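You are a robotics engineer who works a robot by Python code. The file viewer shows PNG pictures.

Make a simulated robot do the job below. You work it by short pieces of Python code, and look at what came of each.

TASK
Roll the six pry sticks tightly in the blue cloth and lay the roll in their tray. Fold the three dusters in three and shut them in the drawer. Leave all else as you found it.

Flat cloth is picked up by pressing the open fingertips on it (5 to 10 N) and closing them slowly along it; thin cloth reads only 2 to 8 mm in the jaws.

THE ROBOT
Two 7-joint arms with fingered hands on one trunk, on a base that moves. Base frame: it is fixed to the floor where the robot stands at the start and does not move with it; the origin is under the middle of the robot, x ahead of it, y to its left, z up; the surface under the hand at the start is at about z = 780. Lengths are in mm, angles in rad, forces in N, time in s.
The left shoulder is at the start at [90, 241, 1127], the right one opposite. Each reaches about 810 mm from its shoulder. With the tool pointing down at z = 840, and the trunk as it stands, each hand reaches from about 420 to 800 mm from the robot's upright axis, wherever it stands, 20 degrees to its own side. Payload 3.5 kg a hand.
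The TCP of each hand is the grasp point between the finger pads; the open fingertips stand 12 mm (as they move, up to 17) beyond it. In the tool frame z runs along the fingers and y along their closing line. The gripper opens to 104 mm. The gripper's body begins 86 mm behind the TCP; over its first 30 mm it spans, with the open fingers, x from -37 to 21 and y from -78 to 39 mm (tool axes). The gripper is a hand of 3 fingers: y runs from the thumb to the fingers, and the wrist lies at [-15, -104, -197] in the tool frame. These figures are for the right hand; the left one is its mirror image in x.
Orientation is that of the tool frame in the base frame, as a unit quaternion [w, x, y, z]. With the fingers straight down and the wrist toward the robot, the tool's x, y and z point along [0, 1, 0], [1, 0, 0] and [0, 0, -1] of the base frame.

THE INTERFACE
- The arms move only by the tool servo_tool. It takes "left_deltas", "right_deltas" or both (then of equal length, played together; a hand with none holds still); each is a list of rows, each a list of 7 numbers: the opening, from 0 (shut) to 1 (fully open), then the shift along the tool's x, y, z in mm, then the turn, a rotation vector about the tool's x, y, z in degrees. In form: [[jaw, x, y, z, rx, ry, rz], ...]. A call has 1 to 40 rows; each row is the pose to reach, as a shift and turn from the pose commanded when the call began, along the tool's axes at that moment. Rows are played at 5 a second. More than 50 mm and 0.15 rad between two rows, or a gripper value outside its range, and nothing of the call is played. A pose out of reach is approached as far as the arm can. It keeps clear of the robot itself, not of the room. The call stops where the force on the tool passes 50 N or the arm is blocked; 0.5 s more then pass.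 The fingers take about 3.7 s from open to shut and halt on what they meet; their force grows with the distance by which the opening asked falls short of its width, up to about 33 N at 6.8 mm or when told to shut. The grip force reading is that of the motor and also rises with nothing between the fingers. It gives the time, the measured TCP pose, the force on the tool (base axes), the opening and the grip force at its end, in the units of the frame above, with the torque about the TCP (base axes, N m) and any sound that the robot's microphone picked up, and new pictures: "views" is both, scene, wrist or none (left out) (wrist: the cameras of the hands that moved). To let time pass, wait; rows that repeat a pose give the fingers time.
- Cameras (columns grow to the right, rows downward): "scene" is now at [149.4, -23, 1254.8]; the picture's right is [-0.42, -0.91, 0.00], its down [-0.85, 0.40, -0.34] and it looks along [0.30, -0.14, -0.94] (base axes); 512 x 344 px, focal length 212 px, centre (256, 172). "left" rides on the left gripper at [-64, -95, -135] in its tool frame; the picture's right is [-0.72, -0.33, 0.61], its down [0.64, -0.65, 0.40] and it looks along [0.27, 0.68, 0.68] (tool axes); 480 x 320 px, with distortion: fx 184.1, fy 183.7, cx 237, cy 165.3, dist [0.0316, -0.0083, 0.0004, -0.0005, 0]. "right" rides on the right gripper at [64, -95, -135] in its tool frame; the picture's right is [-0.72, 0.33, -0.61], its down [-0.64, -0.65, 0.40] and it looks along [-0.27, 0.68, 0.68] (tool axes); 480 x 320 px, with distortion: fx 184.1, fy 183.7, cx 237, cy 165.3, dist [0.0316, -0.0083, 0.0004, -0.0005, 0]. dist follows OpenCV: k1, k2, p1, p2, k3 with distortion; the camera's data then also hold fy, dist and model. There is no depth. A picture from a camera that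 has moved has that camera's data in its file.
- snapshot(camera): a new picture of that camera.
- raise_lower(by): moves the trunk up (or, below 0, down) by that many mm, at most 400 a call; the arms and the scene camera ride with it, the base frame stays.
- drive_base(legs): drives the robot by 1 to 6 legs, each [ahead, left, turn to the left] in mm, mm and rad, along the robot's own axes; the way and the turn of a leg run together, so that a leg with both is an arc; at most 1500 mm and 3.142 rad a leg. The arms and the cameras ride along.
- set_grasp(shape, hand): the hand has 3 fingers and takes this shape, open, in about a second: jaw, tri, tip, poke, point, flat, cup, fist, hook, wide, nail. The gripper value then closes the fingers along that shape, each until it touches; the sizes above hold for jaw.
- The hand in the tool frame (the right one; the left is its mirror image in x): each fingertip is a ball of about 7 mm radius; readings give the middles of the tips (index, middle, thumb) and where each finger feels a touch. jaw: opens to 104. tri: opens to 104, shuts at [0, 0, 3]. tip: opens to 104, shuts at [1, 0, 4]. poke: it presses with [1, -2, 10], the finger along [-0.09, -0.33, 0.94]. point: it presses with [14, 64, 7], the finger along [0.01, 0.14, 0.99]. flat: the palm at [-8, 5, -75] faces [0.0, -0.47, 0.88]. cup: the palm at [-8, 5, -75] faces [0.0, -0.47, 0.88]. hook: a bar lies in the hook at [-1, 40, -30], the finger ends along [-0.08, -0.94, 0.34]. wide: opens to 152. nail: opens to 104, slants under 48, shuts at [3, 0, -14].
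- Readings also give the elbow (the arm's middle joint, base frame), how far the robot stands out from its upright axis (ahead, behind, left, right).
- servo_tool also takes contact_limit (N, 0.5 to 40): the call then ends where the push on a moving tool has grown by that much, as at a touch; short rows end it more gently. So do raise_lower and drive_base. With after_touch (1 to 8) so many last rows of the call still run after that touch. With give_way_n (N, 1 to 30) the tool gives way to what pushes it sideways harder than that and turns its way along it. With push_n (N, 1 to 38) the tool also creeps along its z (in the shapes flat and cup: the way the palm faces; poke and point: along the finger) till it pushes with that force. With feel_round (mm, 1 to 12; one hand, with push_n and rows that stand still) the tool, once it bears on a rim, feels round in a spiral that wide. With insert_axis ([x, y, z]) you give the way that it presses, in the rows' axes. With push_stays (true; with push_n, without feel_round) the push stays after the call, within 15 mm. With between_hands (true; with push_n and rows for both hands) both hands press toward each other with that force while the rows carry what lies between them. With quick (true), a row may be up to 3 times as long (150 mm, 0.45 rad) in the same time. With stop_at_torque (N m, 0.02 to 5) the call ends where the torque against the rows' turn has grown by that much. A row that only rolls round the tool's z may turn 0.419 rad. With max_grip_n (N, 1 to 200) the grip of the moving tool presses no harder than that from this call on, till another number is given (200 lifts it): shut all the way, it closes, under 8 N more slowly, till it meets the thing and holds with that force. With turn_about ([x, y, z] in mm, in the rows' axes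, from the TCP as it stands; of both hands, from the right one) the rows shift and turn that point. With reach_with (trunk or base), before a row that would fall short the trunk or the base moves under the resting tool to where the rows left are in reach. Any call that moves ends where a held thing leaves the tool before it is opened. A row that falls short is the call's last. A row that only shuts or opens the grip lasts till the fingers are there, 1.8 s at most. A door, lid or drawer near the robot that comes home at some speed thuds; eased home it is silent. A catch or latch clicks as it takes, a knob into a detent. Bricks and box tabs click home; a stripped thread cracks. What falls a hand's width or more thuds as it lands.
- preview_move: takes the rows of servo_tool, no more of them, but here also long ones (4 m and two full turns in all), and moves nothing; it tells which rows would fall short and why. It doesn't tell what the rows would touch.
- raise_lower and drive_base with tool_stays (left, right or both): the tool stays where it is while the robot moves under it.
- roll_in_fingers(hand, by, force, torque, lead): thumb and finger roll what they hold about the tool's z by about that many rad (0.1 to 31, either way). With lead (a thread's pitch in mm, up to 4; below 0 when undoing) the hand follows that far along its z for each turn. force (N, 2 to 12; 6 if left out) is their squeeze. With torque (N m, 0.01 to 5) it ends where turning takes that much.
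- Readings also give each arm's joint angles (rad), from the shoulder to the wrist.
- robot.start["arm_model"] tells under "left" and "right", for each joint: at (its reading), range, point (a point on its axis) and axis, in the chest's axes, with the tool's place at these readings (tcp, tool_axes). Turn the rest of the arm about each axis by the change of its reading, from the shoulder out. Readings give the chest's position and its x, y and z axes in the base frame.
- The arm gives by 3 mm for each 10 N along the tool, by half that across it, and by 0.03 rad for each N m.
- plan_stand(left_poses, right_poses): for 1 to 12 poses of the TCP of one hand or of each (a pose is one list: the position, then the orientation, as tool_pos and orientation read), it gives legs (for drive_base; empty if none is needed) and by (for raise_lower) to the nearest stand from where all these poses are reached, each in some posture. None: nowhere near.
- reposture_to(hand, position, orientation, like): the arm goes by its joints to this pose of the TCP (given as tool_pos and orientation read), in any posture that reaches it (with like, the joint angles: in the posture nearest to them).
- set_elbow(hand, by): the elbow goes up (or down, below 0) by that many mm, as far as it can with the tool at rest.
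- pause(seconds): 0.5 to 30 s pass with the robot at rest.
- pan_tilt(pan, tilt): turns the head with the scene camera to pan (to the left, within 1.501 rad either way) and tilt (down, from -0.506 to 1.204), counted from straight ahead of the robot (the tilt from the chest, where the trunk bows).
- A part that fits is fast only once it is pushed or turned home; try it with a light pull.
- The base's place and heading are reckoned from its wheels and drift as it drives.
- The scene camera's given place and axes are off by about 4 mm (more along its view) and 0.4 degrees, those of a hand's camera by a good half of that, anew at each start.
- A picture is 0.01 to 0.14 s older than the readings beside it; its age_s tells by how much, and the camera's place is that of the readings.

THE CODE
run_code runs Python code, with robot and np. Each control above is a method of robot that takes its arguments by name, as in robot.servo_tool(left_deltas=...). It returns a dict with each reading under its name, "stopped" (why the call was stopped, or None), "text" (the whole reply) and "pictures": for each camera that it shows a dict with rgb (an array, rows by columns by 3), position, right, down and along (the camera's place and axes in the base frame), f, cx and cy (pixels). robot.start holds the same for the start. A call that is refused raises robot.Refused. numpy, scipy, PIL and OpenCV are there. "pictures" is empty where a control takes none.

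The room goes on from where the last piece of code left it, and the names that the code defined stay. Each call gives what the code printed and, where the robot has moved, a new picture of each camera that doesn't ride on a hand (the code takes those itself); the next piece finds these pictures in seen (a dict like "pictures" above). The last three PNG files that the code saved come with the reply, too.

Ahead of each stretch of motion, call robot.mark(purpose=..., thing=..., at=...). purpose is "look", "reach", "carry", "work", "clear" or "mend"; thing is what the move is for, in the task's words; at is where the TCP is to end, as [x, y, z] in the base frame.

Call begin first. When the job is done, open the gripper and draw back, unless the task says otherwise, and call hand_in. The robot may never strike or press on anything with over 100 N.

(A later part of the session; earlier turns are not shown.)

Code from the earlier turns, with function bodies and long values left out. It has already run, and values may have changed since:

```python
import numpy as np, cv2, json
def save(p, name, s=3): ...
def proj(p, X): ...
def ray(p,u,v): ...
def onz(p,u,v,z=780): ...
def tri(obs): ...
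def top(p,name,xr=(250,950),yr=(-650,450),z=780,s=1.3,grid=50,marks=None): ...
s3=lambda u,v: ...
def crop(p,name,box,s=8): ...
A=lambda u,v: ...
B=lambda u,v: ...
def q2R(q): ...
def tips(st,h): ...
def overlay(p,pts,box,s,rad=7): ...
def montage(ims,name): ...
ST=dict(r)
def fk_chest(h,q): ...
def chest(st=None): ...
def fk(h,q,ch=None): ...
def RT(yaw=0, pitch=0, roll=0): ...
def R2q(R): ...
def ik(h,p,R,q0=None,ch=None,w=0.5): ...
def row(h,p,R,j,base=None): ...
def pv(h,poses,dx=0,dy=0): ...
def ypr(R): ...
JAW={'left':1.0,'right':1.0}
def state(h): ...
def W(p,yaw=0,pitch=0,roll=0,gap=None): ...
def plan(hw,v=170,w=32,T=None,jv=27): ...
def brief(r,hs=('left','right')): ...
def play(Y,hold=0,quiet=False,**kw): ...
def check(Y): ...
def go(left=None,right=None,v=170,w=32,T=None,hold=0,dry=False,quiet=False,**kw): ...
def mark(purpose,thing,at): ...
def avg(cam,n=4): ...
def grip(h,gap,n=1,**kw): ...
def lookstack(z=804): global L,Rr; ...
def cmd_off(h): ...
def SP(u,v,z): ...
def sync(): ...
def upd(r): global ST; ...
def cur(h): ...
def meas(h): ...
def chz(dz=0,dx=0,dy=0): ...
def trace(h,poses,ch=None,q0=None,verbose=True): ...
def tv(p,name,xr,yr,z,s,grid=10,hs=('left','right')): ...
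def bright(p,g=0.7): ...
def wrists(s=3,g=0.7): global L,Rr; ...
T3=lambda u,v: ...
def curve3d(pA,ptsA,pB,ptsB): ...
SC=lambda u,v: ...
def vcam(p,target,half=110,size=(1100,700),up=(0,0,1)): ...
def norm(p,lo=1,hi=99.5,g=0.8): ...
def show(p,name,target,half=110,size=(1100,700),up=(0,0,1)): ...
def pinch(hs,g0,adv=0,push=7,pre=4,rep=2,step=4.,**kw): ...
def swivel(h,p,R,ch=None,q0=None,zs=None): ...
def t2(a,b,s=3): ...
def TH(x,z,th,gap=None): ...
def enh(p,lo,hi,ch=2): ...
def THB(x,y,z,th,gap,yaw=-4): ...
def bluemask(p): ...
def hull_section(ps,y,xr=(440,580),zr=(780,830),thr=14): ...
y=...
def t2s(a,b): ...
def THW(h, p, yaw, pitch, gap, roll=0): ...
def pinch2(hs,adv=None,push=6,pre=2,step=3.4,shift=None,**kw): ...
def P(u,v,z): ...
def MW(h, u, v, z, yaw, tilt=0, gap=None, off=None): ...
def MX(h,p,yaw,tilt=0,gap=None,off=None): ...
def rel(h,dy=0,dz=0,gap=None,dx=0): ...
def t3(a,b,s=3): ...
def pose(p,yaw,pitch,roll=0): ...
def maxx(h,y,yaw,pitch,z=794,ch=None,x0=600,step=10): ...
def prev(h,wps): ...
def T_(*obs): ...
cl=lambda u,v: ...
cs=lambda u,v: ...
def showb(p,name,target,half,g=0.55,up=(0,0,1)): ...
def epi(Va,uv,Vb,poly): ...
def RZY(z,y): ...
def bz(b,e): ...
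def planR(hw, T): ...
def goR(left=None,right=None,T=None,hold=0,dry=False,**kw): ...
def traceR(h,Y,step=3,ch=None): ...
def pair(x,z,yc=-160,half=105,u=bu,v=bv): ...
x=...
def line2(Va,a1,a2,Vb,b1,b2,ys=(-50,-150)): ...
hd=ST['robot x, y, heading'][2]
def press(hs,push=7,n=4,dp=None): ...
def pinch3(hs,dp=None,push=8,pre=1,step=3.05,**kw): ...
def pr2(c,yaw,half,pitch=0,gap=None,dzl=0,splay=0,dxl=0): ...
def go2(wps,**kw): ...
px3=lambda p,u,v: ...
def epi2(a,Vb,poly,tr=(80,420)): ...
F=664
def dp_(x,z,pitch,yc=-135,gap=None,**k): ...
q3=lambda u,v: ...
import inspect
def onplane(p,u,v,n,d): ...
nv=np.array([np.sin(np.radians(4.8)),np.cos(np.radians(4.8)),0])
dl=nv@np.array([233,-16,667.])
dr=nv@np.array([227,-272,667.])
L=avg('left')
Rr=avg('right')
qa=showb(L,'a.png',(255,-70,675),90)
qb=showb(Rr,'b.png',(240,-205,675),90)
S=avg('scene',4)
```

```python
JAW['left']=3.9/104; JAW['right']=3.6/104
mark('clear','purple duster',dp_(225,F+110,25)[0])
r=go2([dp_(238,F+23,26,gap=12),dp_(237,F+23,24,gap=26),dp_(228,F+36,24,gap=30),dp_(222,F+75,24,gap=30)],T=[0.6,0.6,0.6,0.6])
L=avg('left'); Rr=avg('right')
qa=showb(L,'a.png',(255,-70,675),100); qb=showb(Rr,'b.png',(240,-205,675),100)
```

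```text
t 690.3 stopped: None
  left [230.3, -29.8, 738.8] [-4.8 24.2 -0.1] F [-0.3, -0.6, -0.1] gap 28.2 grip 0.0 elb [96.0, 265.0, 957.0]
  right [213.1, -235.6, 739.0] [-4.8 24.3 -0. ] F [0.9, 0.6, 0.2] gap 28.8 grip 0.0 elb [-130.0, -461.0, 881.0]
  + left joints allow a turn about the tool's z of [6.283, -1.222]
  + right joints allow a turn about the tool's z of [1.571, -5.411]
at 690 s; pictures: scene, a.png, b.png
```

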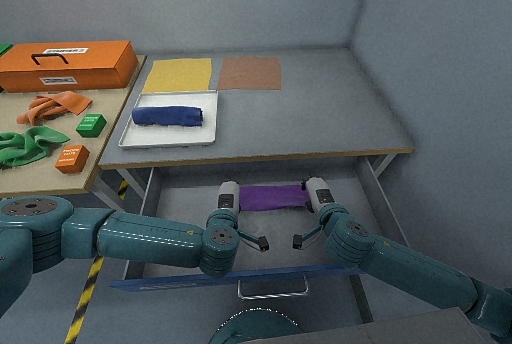

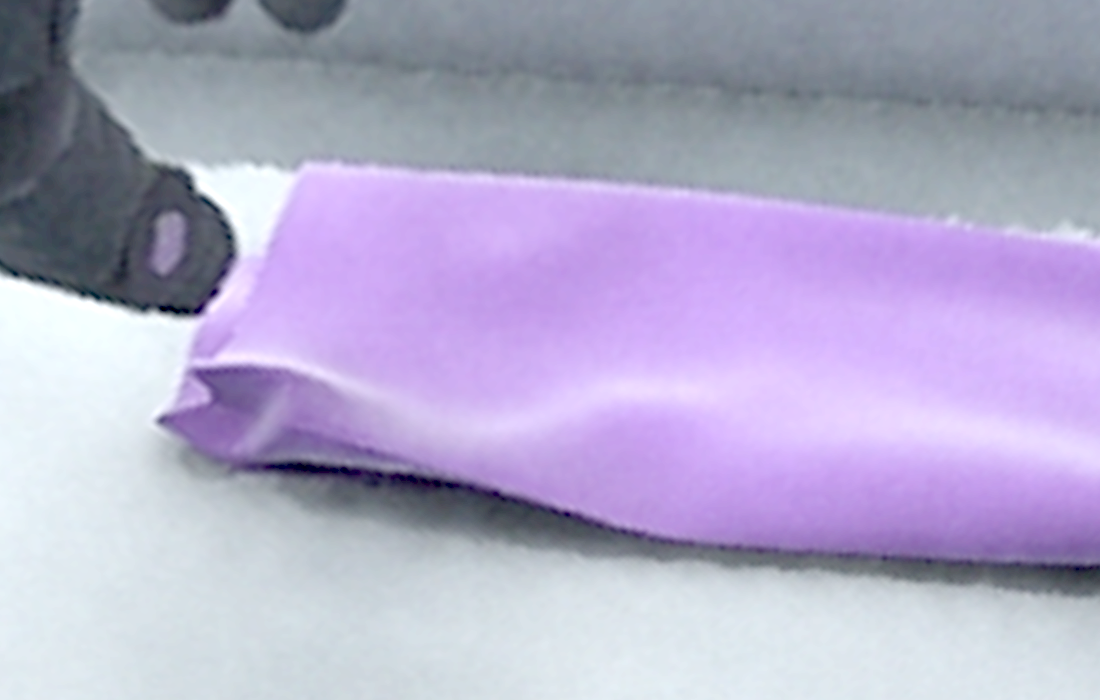

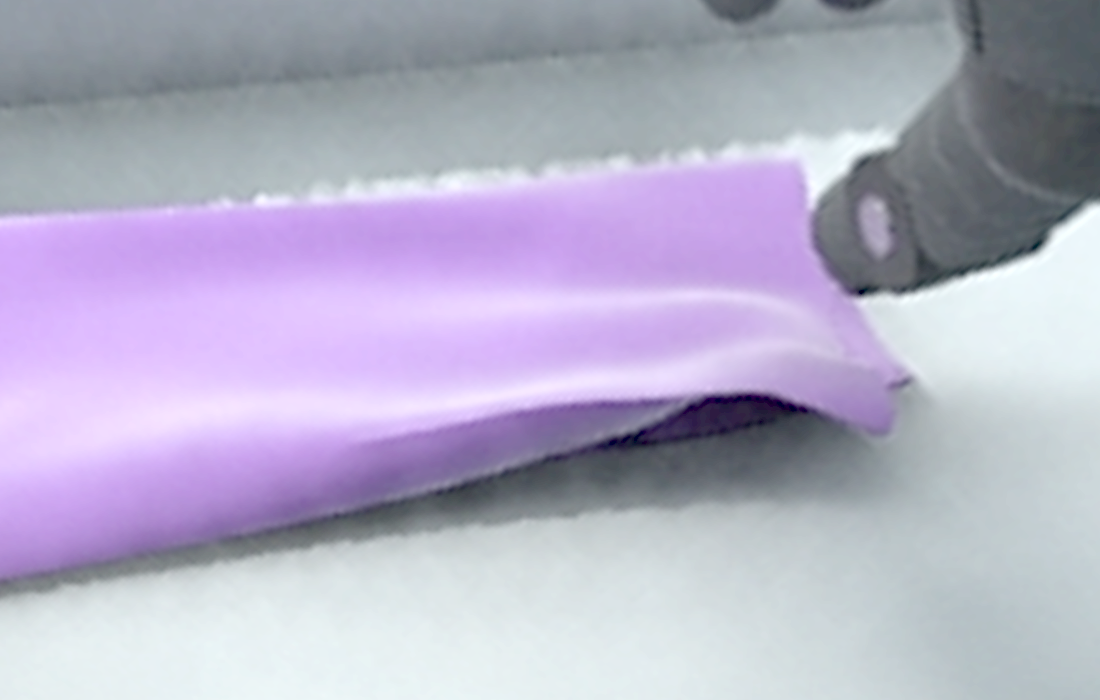

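```python
top(L,'a.png',(170,350),(-200,20),672,5,20); top(Rr,'b.png',(170,350),(-300,-80),672,5,20)
S=avg('scene',4); top(S,'s.png',(150,400),(-320,40),672,3,50)
```

```text
at 690 s; pictures: a.png, b.png, s.png
```

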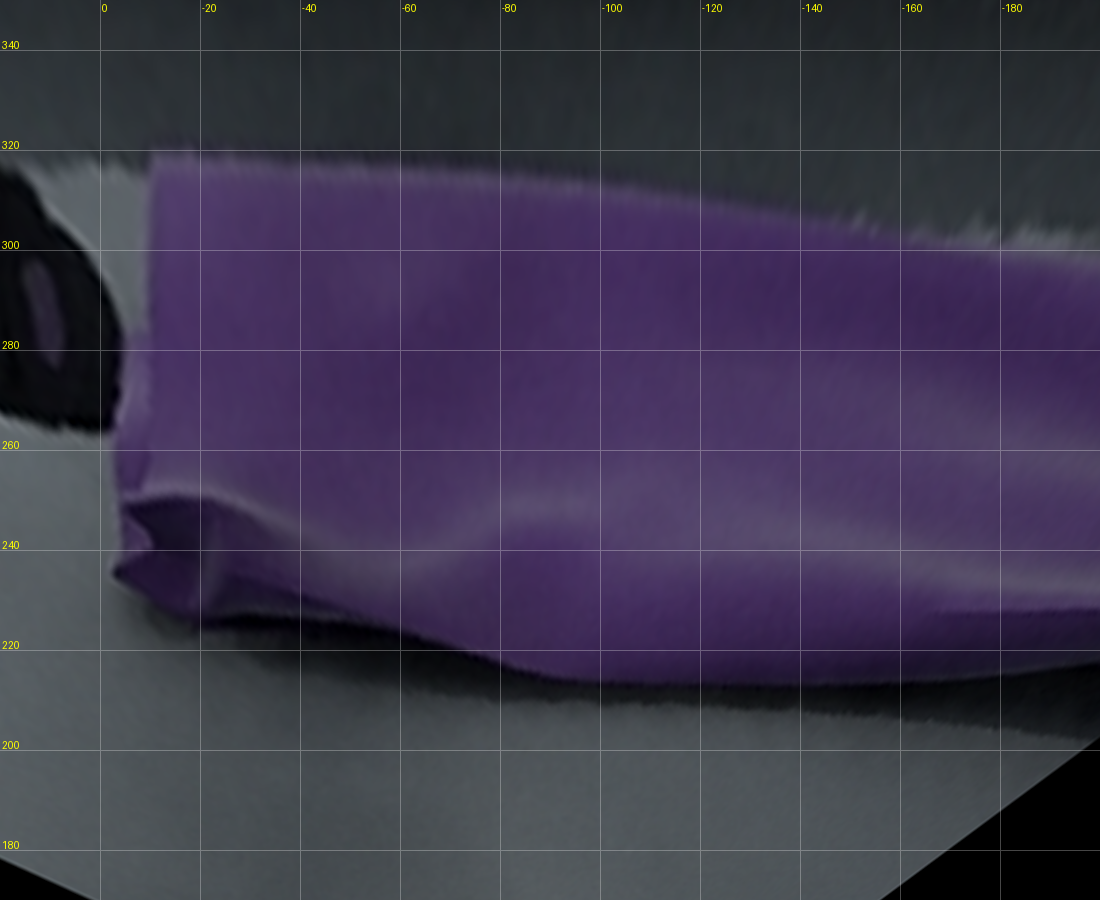

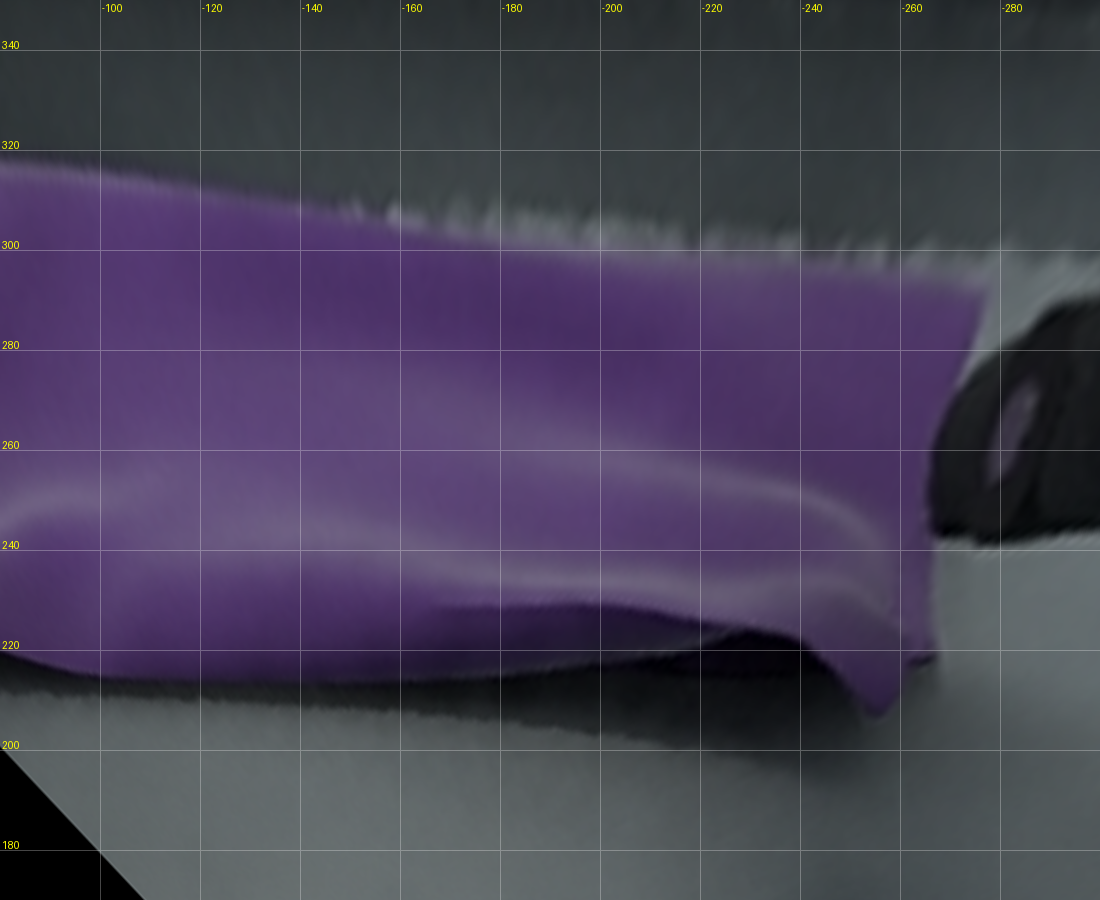

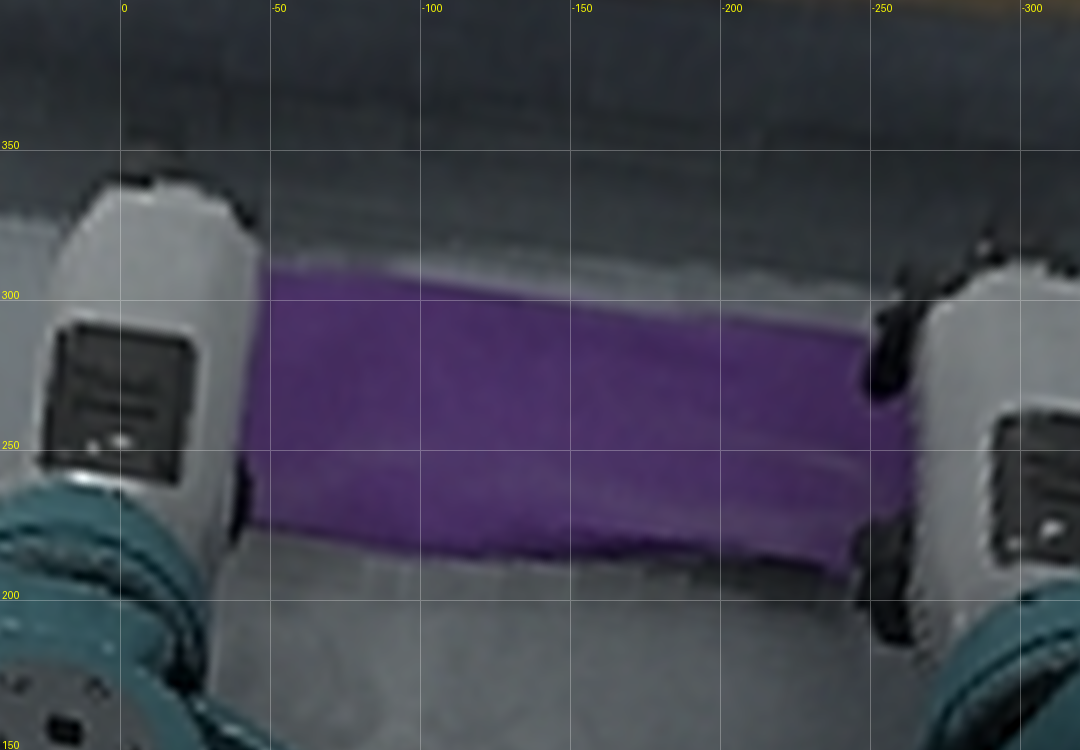

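```python
print({k:v for k,v in ST.items() if k not in ('pictures','text','arm_model') and not k.startswith(('left','right'))})
save(bright(S,0.6),'s.png',3)
top(bright(S,0.6),'a.png',(-300,900),(-700,900),0,0.7,100)
```

```text
{'stopped': None, 'time': 690.3, 'trunk travel left (down, up)': [-222.0, 532.0], 'robot x, y, heading': [-238.4, -38.3, -0.009], 'stands out': [510.0, 240.0, 370.0, 500.0], 'chest position': [-168.4, -40.9, 1127.6], 'chest axes': [[0.98, -0.0003, -0.1988], [0.0003, 1.0, 0.0], [0.1988, -0.0001, 0.98]], 'head pan, tilt': [-0.148, 0.949]}
at 690 s; pictures: s.png, a.png
```

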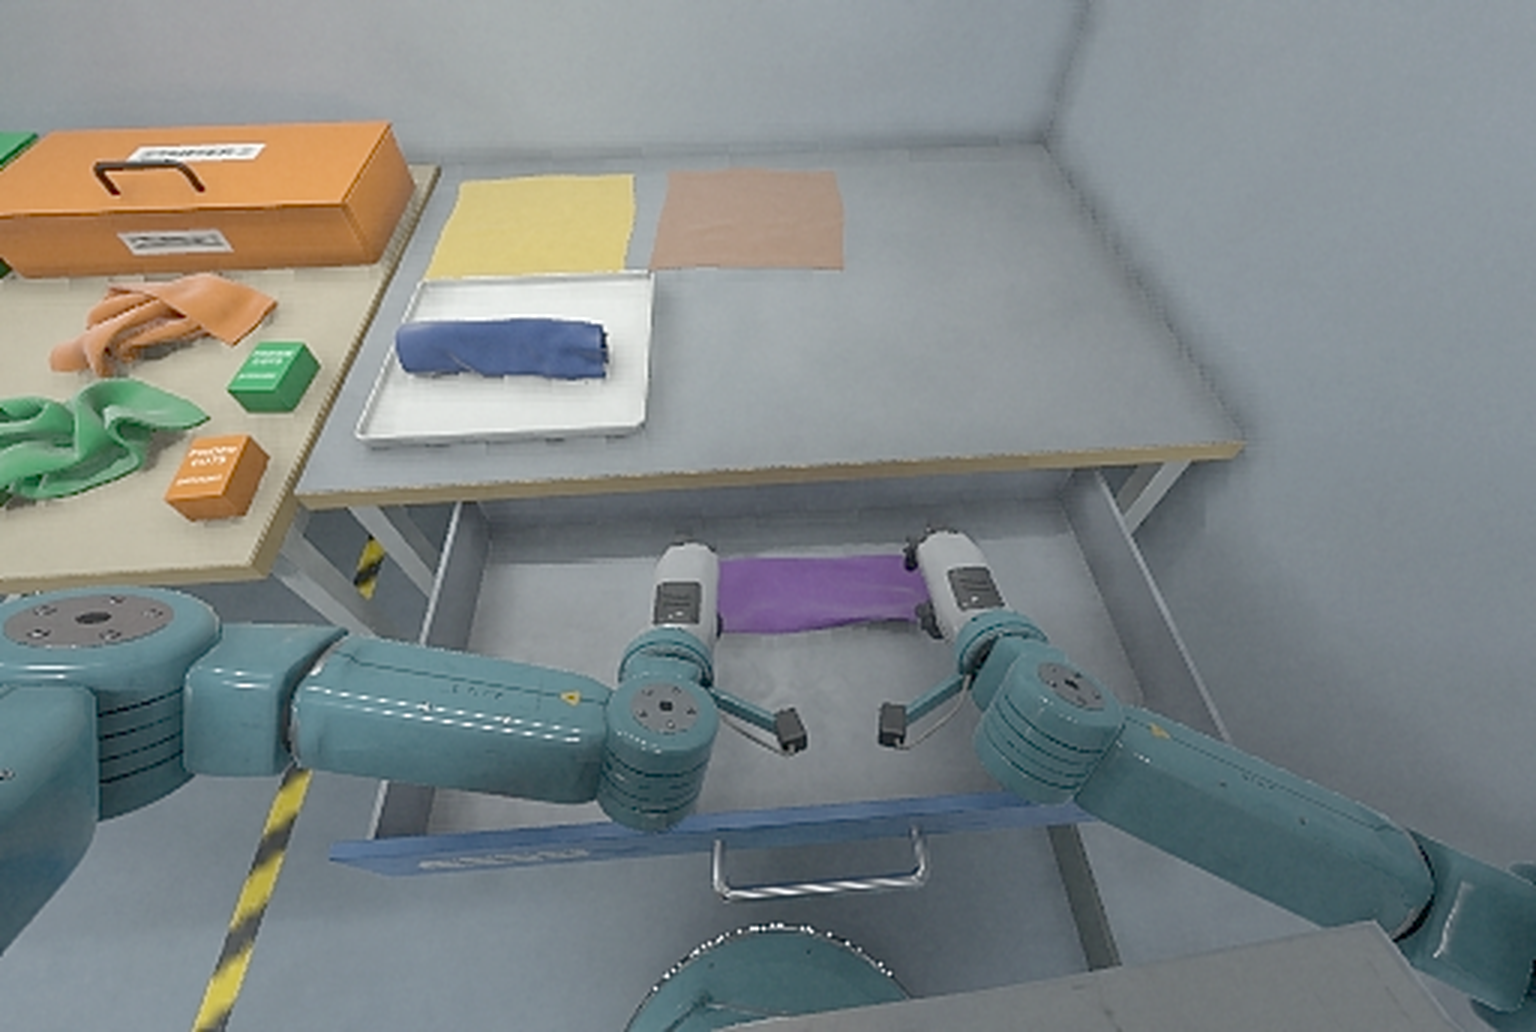

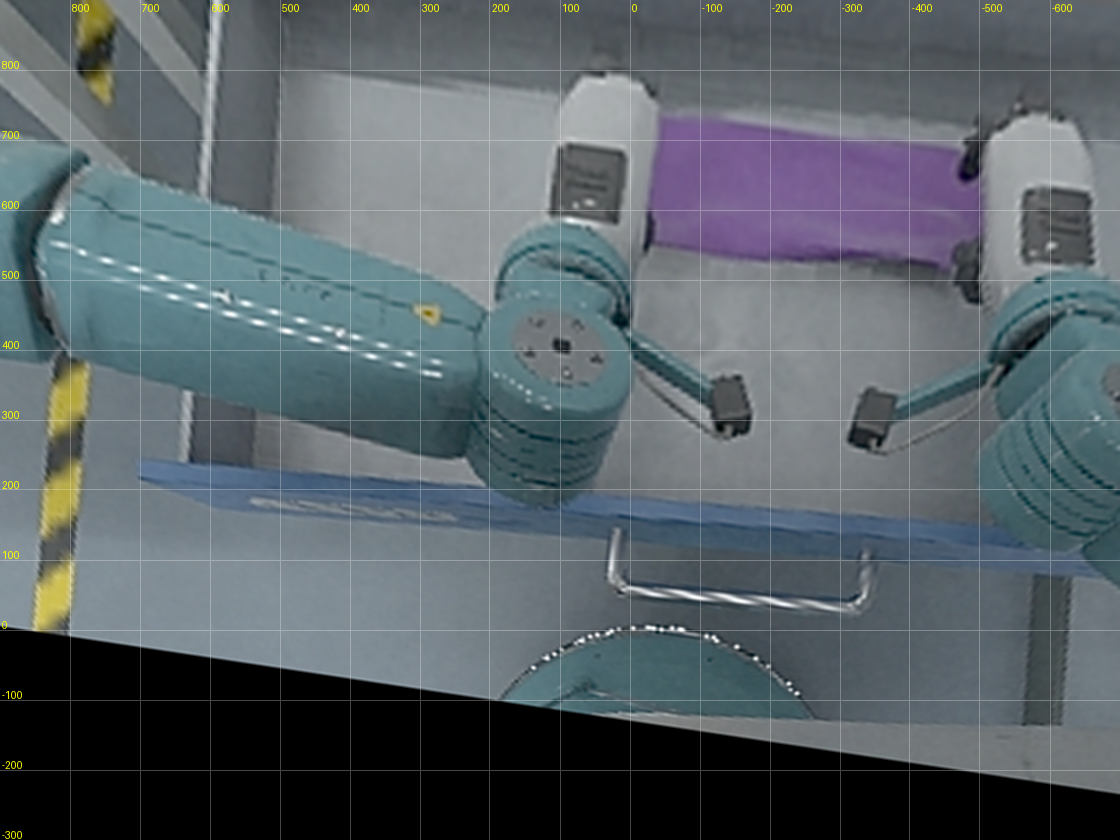

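```python
wr=[W((190,-233,790),-4.7,34,0,gap=26),W((70,-228,802),-4.7,50,0,gap=22),W((-22,-222,795),-4.7,50,0,gap=20),W((-28,-222,733),-4.7,50,0,gap=20)]
wl=[W((232,-20,790),-4.7,22,0,gap=32),W((250,20,850),-4,14,0,gap=38),W((268,55,890),-3,6,0,gap=44),W((275,65,900),-2,2,0,gap=44)]
_=trace('right',wr); _=trace('left',wl)
Y=go(left=wl,right=wr,dry=True)
```

```text
r [ 190 -233  790   -5   34    0] err 0.0 margin 0.15 j4 elb [-155. -470.  886.] q4 2.37 q6 -1.21
   r [  70 -228  802   -5   50    0] err 0.0 margin 0.17 j4 elb [-221. -488.  914.] q4 2.34 q6 -1.37
   r [ -22 -222  795   -5   50    0] err 0.0 margin 0.26 j4 elb [-261. -485.  929.] q4 2.25 q6 -1.53
   r [ -28 -222  733   -5   50    0] err 0.0 margin 0.46 j6 elb [-259. -466.  911.] q4 2.00 q6 -1.55
   l [232 -20 790  -5  22   0] err 0.0 margin 0.36 j6 elb [107. 281. 984.] q4 2.09 q6 -1.65
   l [250  20 850  -4  14   0] err 0.0 margin 0.31 j4 elb [ 112.  325. 1033.] q4 2.21 q6 -1.60
   l [268  55 890  -3   6   0] err 0.0 margin 0.34 j4 elb [ 106.  354. 1068.] q4 2.17 q6 -1.54
   l [275  65 900  -2   2   0] err 0.0 margin 0.40 j4 elb [ 106.  357. 1077.] q4 2.12 q6 -1.54
11 rows every row is in reach
left fingertips at the last pose, as now bent (base frame): [[297.0, 58.0, 897.0], [298.0, 75.0, 897.0], [252.0, 66.0, 896.0]]
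right fingertips at the last pose, as now bent (base frame): [[-10.0, -217.0, 748.0], [-12.0, -233.0, 748.0], [-41.0, -221.0, 714.0]]
at 690 s; pictures: scene
```

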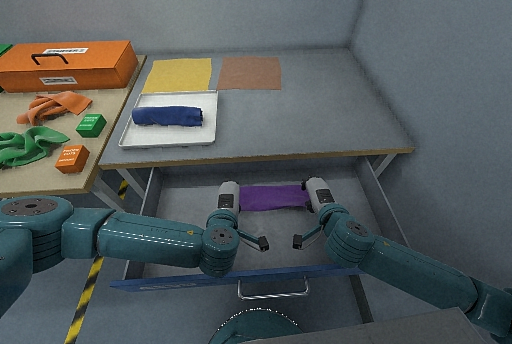

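```python
mark('reach','drawer',wr[-1])
r=go(left=wl,right=wr,v=150)
Rr=avg('right'); save(bright(Rr,0.7),'b.png',3)
```

```text
t 693.4 stopped: None
  left [275.0, 64.8, 900.1] [-1.8  1.7 -0.1] F [-0.4, -1.1, -0.4] gap 41.7 grip 0.1 elb [106.0, 357.0, 1079.0]
  right [-28.0, -221.4, 733.6] [-4.8 50.  -0.2] F [1.0, 0.7, 0.9] gap 21.3 grip 0.2 elb [-280.0, -459.0, 917.0]
  + left joints allow a turn about the tool's z of [4.014, -1.745]
  + right joints allow a turn about the tool's z of [0.0, -1.745]
at 693 s; pictures: scene, b.png
```

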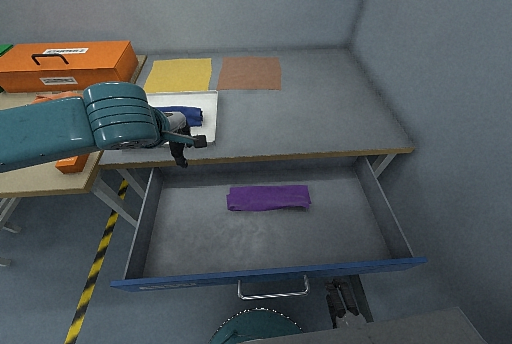

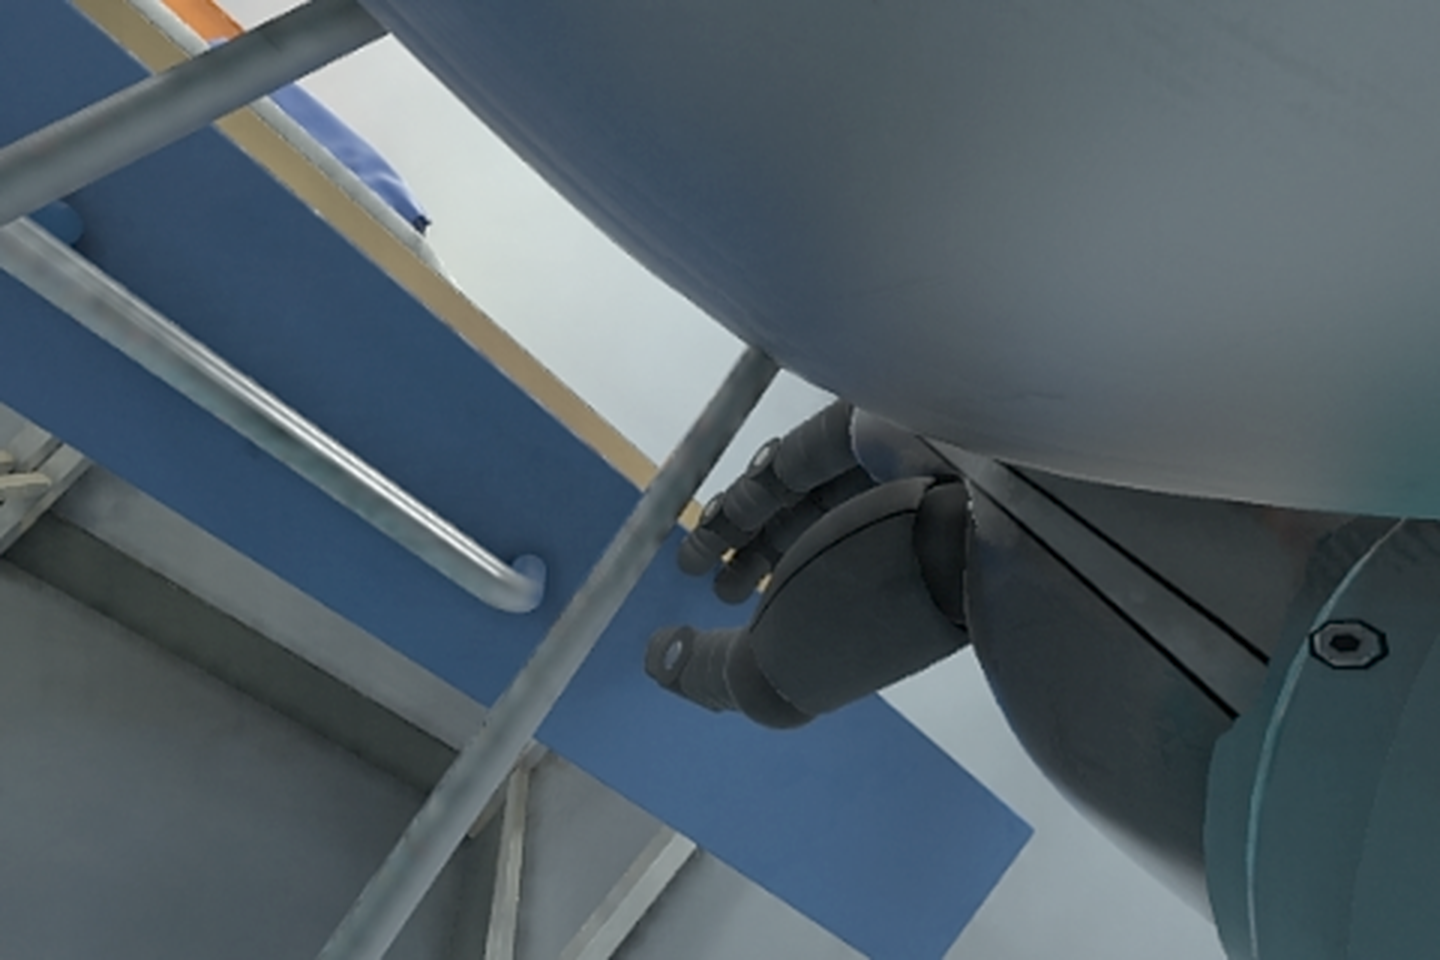

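```python
wr=[W((-19,-223,719),-4.7,50,0,gap=20),W((-6,-224,715),-4.7,50,0),W((113,-234,715),-4.7,50,0)]
mark('work','drawer',wr[-1])
r=go(right=wr,T=[0.6,0.6,1.8])
S=avg('scene',3); top(S,'s.png',(50,450),(-520,300),751,1.4,50)
```

```text
t 696.9 stopped: None
  right [108.2, -231.9, 713.8] [-4.7 50.2  0.2] F [-9.3, 2.9, -1.4] gap 19.8 grip 0.1 elb [-216.0, -456.0, 886.0]
  + right_touch [None, [-11.3, 36.4, -0.5], None]
  + right joints allow a turn about the tool's z of [2.094, -4.712]
at 697 s; pictures: scene, s.png
```

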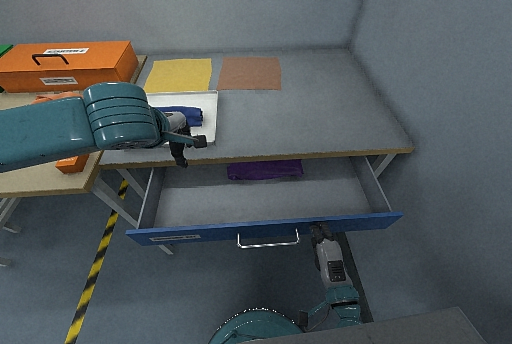

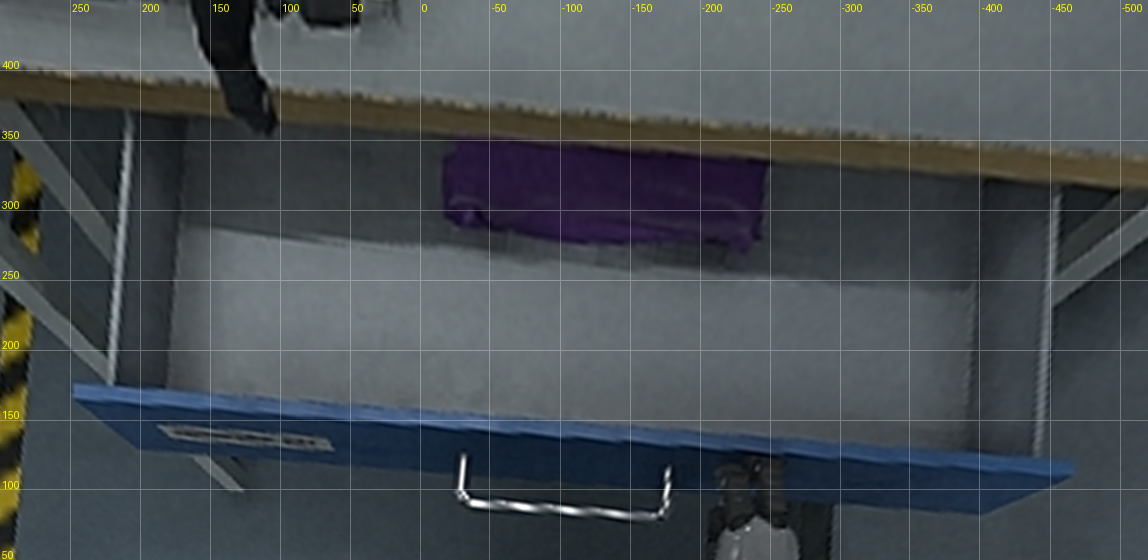

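```python
wr=[W((96,-230,735),-4.7,48,0,gap=22),W((102,-222,800),-4.5,42,0,gap=28),W((190,-180,868),-3,22,0,gap=38),W((272,-145,900),-2,2,0,gap=44)]
_=trace('right',wr)
mark('clear','drawer',wr[-1])
r=go(right=wr,v=170)
x,y,hd=ST['robot x, y, heading']; print(x,y,hd)
tgt=np.array([47,172]); th=np.radians(-3.5)
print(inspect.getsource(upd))
```

```text
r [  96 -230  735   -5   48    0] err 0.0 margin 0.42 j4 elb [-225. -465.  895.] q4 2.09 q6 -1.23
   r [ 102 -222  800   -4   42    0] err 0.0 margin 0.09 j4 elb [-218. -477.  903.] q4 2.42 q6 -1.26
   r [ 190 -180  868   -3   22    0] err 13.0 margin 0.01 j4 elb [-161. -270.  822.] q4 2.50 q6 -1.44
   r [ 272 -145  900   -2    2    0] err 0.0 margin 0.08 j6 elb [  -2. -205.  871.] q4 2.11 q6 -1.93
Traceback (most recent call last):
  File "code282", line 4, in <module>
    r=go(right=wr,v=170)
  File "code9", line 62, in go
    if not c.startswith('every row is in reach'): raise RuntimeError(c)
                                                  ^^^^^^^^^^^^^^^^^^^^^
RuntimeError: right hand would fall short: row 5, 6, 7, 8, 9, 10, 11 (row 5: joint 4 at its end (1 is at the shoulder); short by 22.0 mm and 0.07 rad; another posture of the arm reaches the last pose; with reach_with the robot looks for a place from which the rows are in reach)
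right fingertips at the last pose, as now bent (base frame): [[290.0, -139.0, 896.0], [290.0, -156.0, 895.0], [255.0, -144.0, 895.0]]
at 697 s; pictures: scene
```

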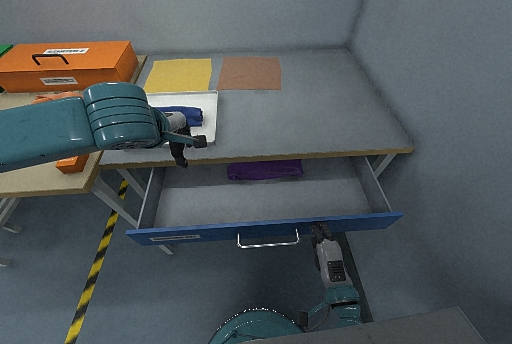

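```python
wr=[W((96,-228,735),-4.7,48,0,gap=22),W((104,-205,788),-4.5,47,0,gap=26),W((205,-170,805),-3.5,32,0,gap=33),W((285,-148,840),-3,14,0,gap=40),W((315,-145,880),-2,2,0,gap=44)]
wl=[W((275,65,900),-2,2,0,gap=44),W((280,65,898),-2,2,0,gap=44),W((295,64,892),-2,2,0,gap=44),W((310,63,885),-2,2,0,gap=44),W((322,62,880),-2,2,0,gap=44)]
_=trace('right',wr)
Y=go(right=wr,dry=True)
```

```text
r [  96 -228  735   -5   48    0] err 0.0 margin 0.42 j4 elb [-225. -463.  894.] q4 2.09 q6 -1.23
   r [ 104 -205  788   -4   47    0] err 0.0 margin 0.22 j4 elb [-224. -456.  888.] q4 2.29 q6 -1.23
   r [ 205 -170  805   -4   32    0] err 0.0 margin 0.19 j4 elb [-120. -412.  853.] q4 2.32 q6 -1.34
   r [ 285 -148  840   -3   14    0] err 0.0 margin 0.39 j6 elb [  -7. -353.  867.] q4 2.12 q6 -1.62
   r [ 315 -145  880   -2    2    0] err 0.0 margin 0.19 j6 elb [  54. -322.  904.] q4 1.93 q6 -1.82
12 rows every row is in reach
right fingertips at the last pose, as now bent (base frame): [[333.0, -139.0, 875.0], [333.0, -156.0, 874.0], [298.0, -144.0, 875.0]]
at 697 s; pictures: scene
```

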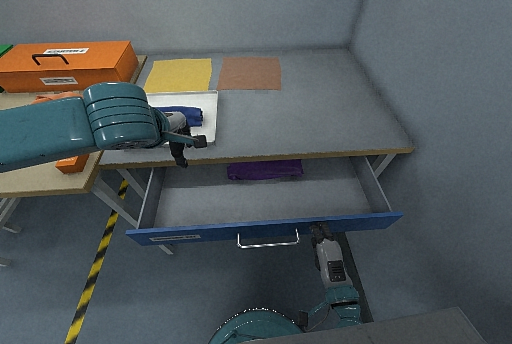

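```python
mark('clear','drawer',wr[-1])
r=go(left=wl,right=wr,v=170)
def leg_to(tx,ty,thd):
    x,y,hd=ST['robot x, y, heading']; dth=np.radians(thd)-hd
    d=np.array([tx-x,ty-y]); a=hd+dth/2; c,s=np.cos(a),np.sin(a)
    k=1 if abs(dth)<1e-4 else (dth/2)/np.sin(dth/2)
    return [float(k*(c*d[0]+s*d[1])),float(k*(-s*d[0]+c*d[1])),float(dth)]
lg=leg_to(48,200,-3.5); print(lg)
print(ST['stands out'])
```

```text
t 699.8 stopped: None
  left [322.0, 61.2, 879.9] [-2.2  2.1  0. ] F [-0.3, -0.4, 0.1] gap 41.7 grip 0.0 elb [113.0, 343.0, 1074.0]
  right [315.3, -144.4, 879.5] [-1.9  1.6  0. ] F [0.4, 0.3, 0.6] gap 44.1 grip 0.0 elb [58.0, -328.0, 909.0]
  + left joints allow a turn about the tool's z of [2.793, -2.618]
  + right joints allow a turn about the tool's z of [0.349, -2.967]
[277.90647784144016, 248.21608921681877, -0.052086523819801535]
[620.0, 240.0, 440.0, 350.0]
at 700 s; pictures: scene
```

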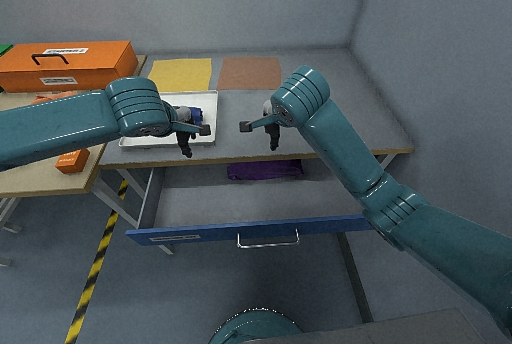

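```python
lg=leg_to(50,192,-3.5)
mark('reach','yellow duster',(620,260,880))
r=upd(robot.drive_base(legs=[lg])); brief(r); print(r['robot x, y, heading'])
S=avg('scene',4); top(S,'s.png',(600,1050),(-100,400),782,2.2,20)
wrists()
```

```text
t 702.4 stopped: None
  left [609.5, 246.8, 879.5] [-5.6  2.1 -0.1] F [-0.1, -0.3, 0.2] gap 41.7 grip 0.1 elb [418.0, 540.0, 1074.0]
  right [590.2, 41.3, 878.9] [-5.5  1.7  0.2] F [0.6, 0.3, -0.5] gap 44.1 grip 0.1 elb [321.0, -126.0, 908.0]
[41.7, 175.5, -0.059]
at 702 s; pictures: scene, s.png, a.png, b.png
```

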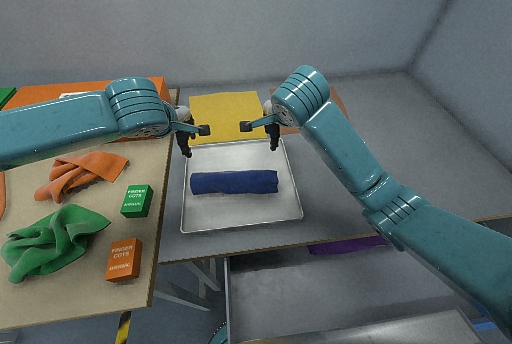

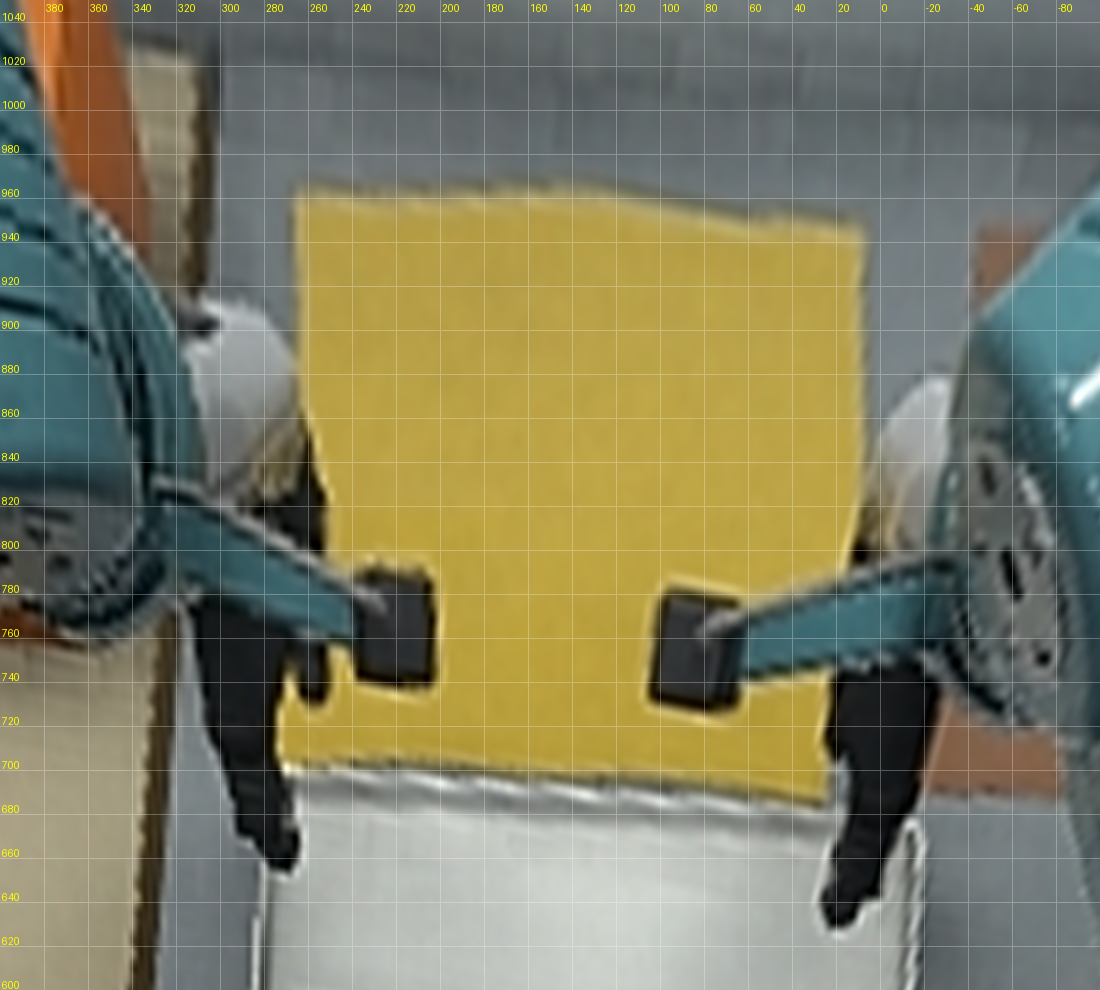

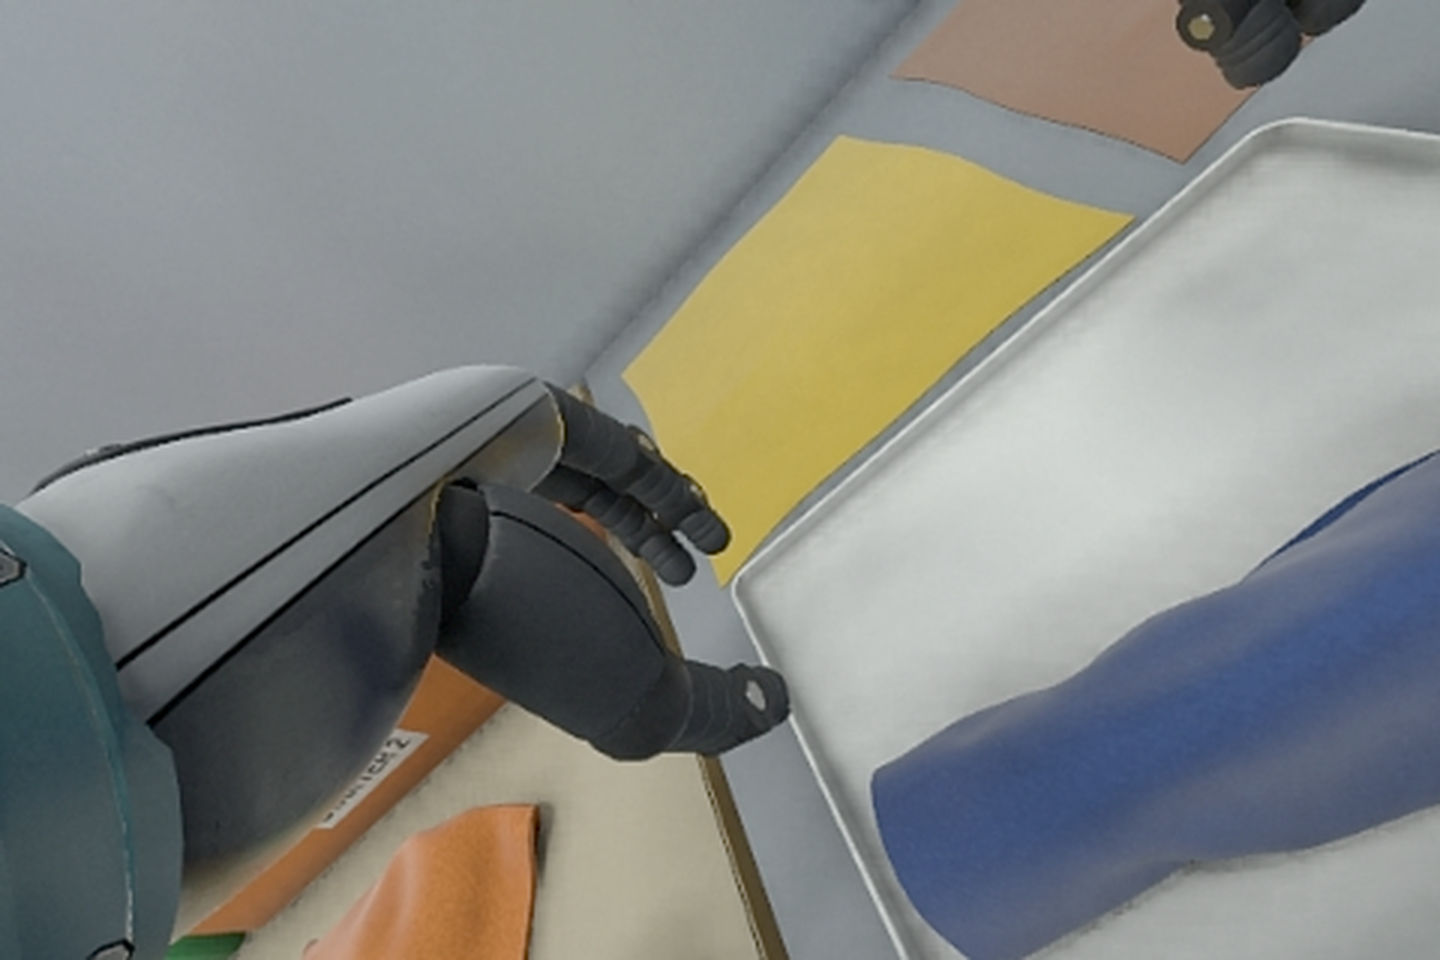

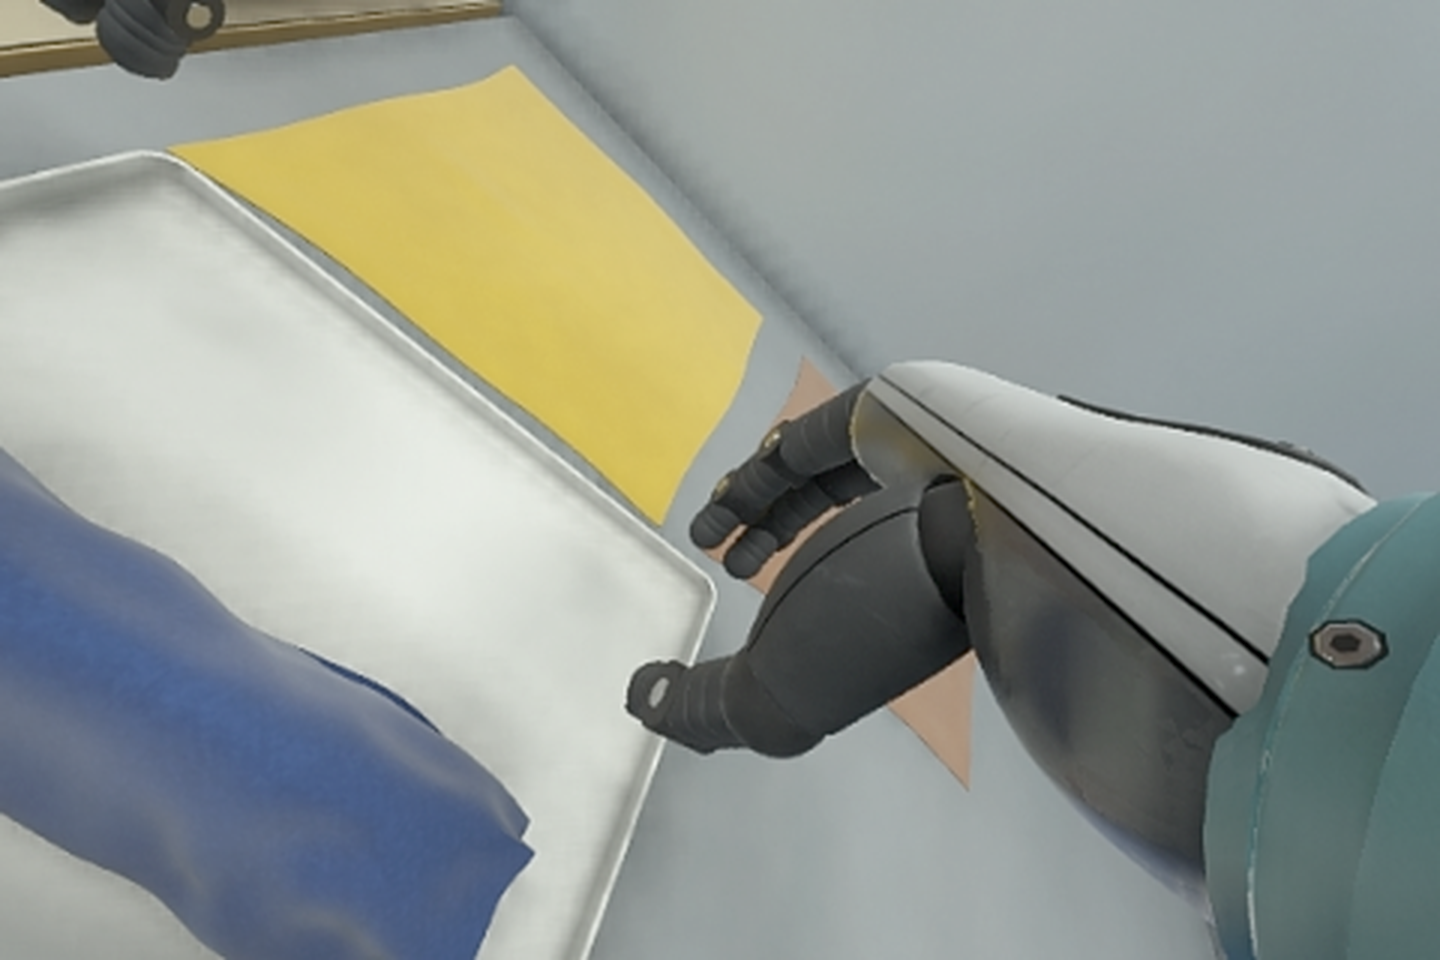

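```python
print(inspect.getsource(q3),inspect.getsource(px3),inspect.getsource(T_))
names=['nearL','nearR','farR','farL']
lp=[(722,588),(1136,215),(840,135),(622,375)]; rp=[(166,148),(661,526),(763,318),(514,65)]
for n,a,b in zip(names,lp,rp):
    print(n,T_((L,q3(*a)),(Rr,q3(*b))),onz(L,*q3(*a),782.5).round(1),onz(Rr,*q3(*b),782.5).round(1))
top(L,'a.png',(660,1000),(-30,330),782.5,3,20); top(Rr,'b.png',(660,1000),(-30,330),782.5,3,20)
```

```text
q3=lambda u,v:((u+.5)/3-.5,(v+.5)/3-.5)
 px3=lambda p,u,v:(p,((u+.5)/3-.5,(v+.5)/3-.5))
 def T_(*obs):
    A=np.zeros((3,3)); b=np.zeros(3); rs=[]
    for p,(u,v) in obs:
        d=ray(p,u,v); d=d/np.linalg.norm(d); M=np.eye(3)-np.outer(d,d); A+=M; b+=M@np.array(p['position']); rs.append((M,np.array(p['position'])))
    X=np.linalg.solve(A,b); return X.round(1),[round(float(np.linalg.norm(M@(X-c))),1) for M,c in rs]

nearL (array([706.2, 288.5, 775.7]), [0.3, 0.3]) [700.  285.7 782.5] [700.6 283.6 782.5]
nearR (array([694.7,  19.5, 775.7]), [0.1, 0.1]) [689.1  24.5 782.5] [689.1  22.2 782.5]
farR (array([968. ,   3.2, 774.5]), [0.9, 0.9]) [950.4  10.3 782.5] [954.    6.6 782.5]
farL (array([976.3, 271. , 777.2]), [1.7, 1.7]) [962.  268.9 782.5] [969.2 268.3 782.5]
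at 702 s; pictures: a.png, b.png
```

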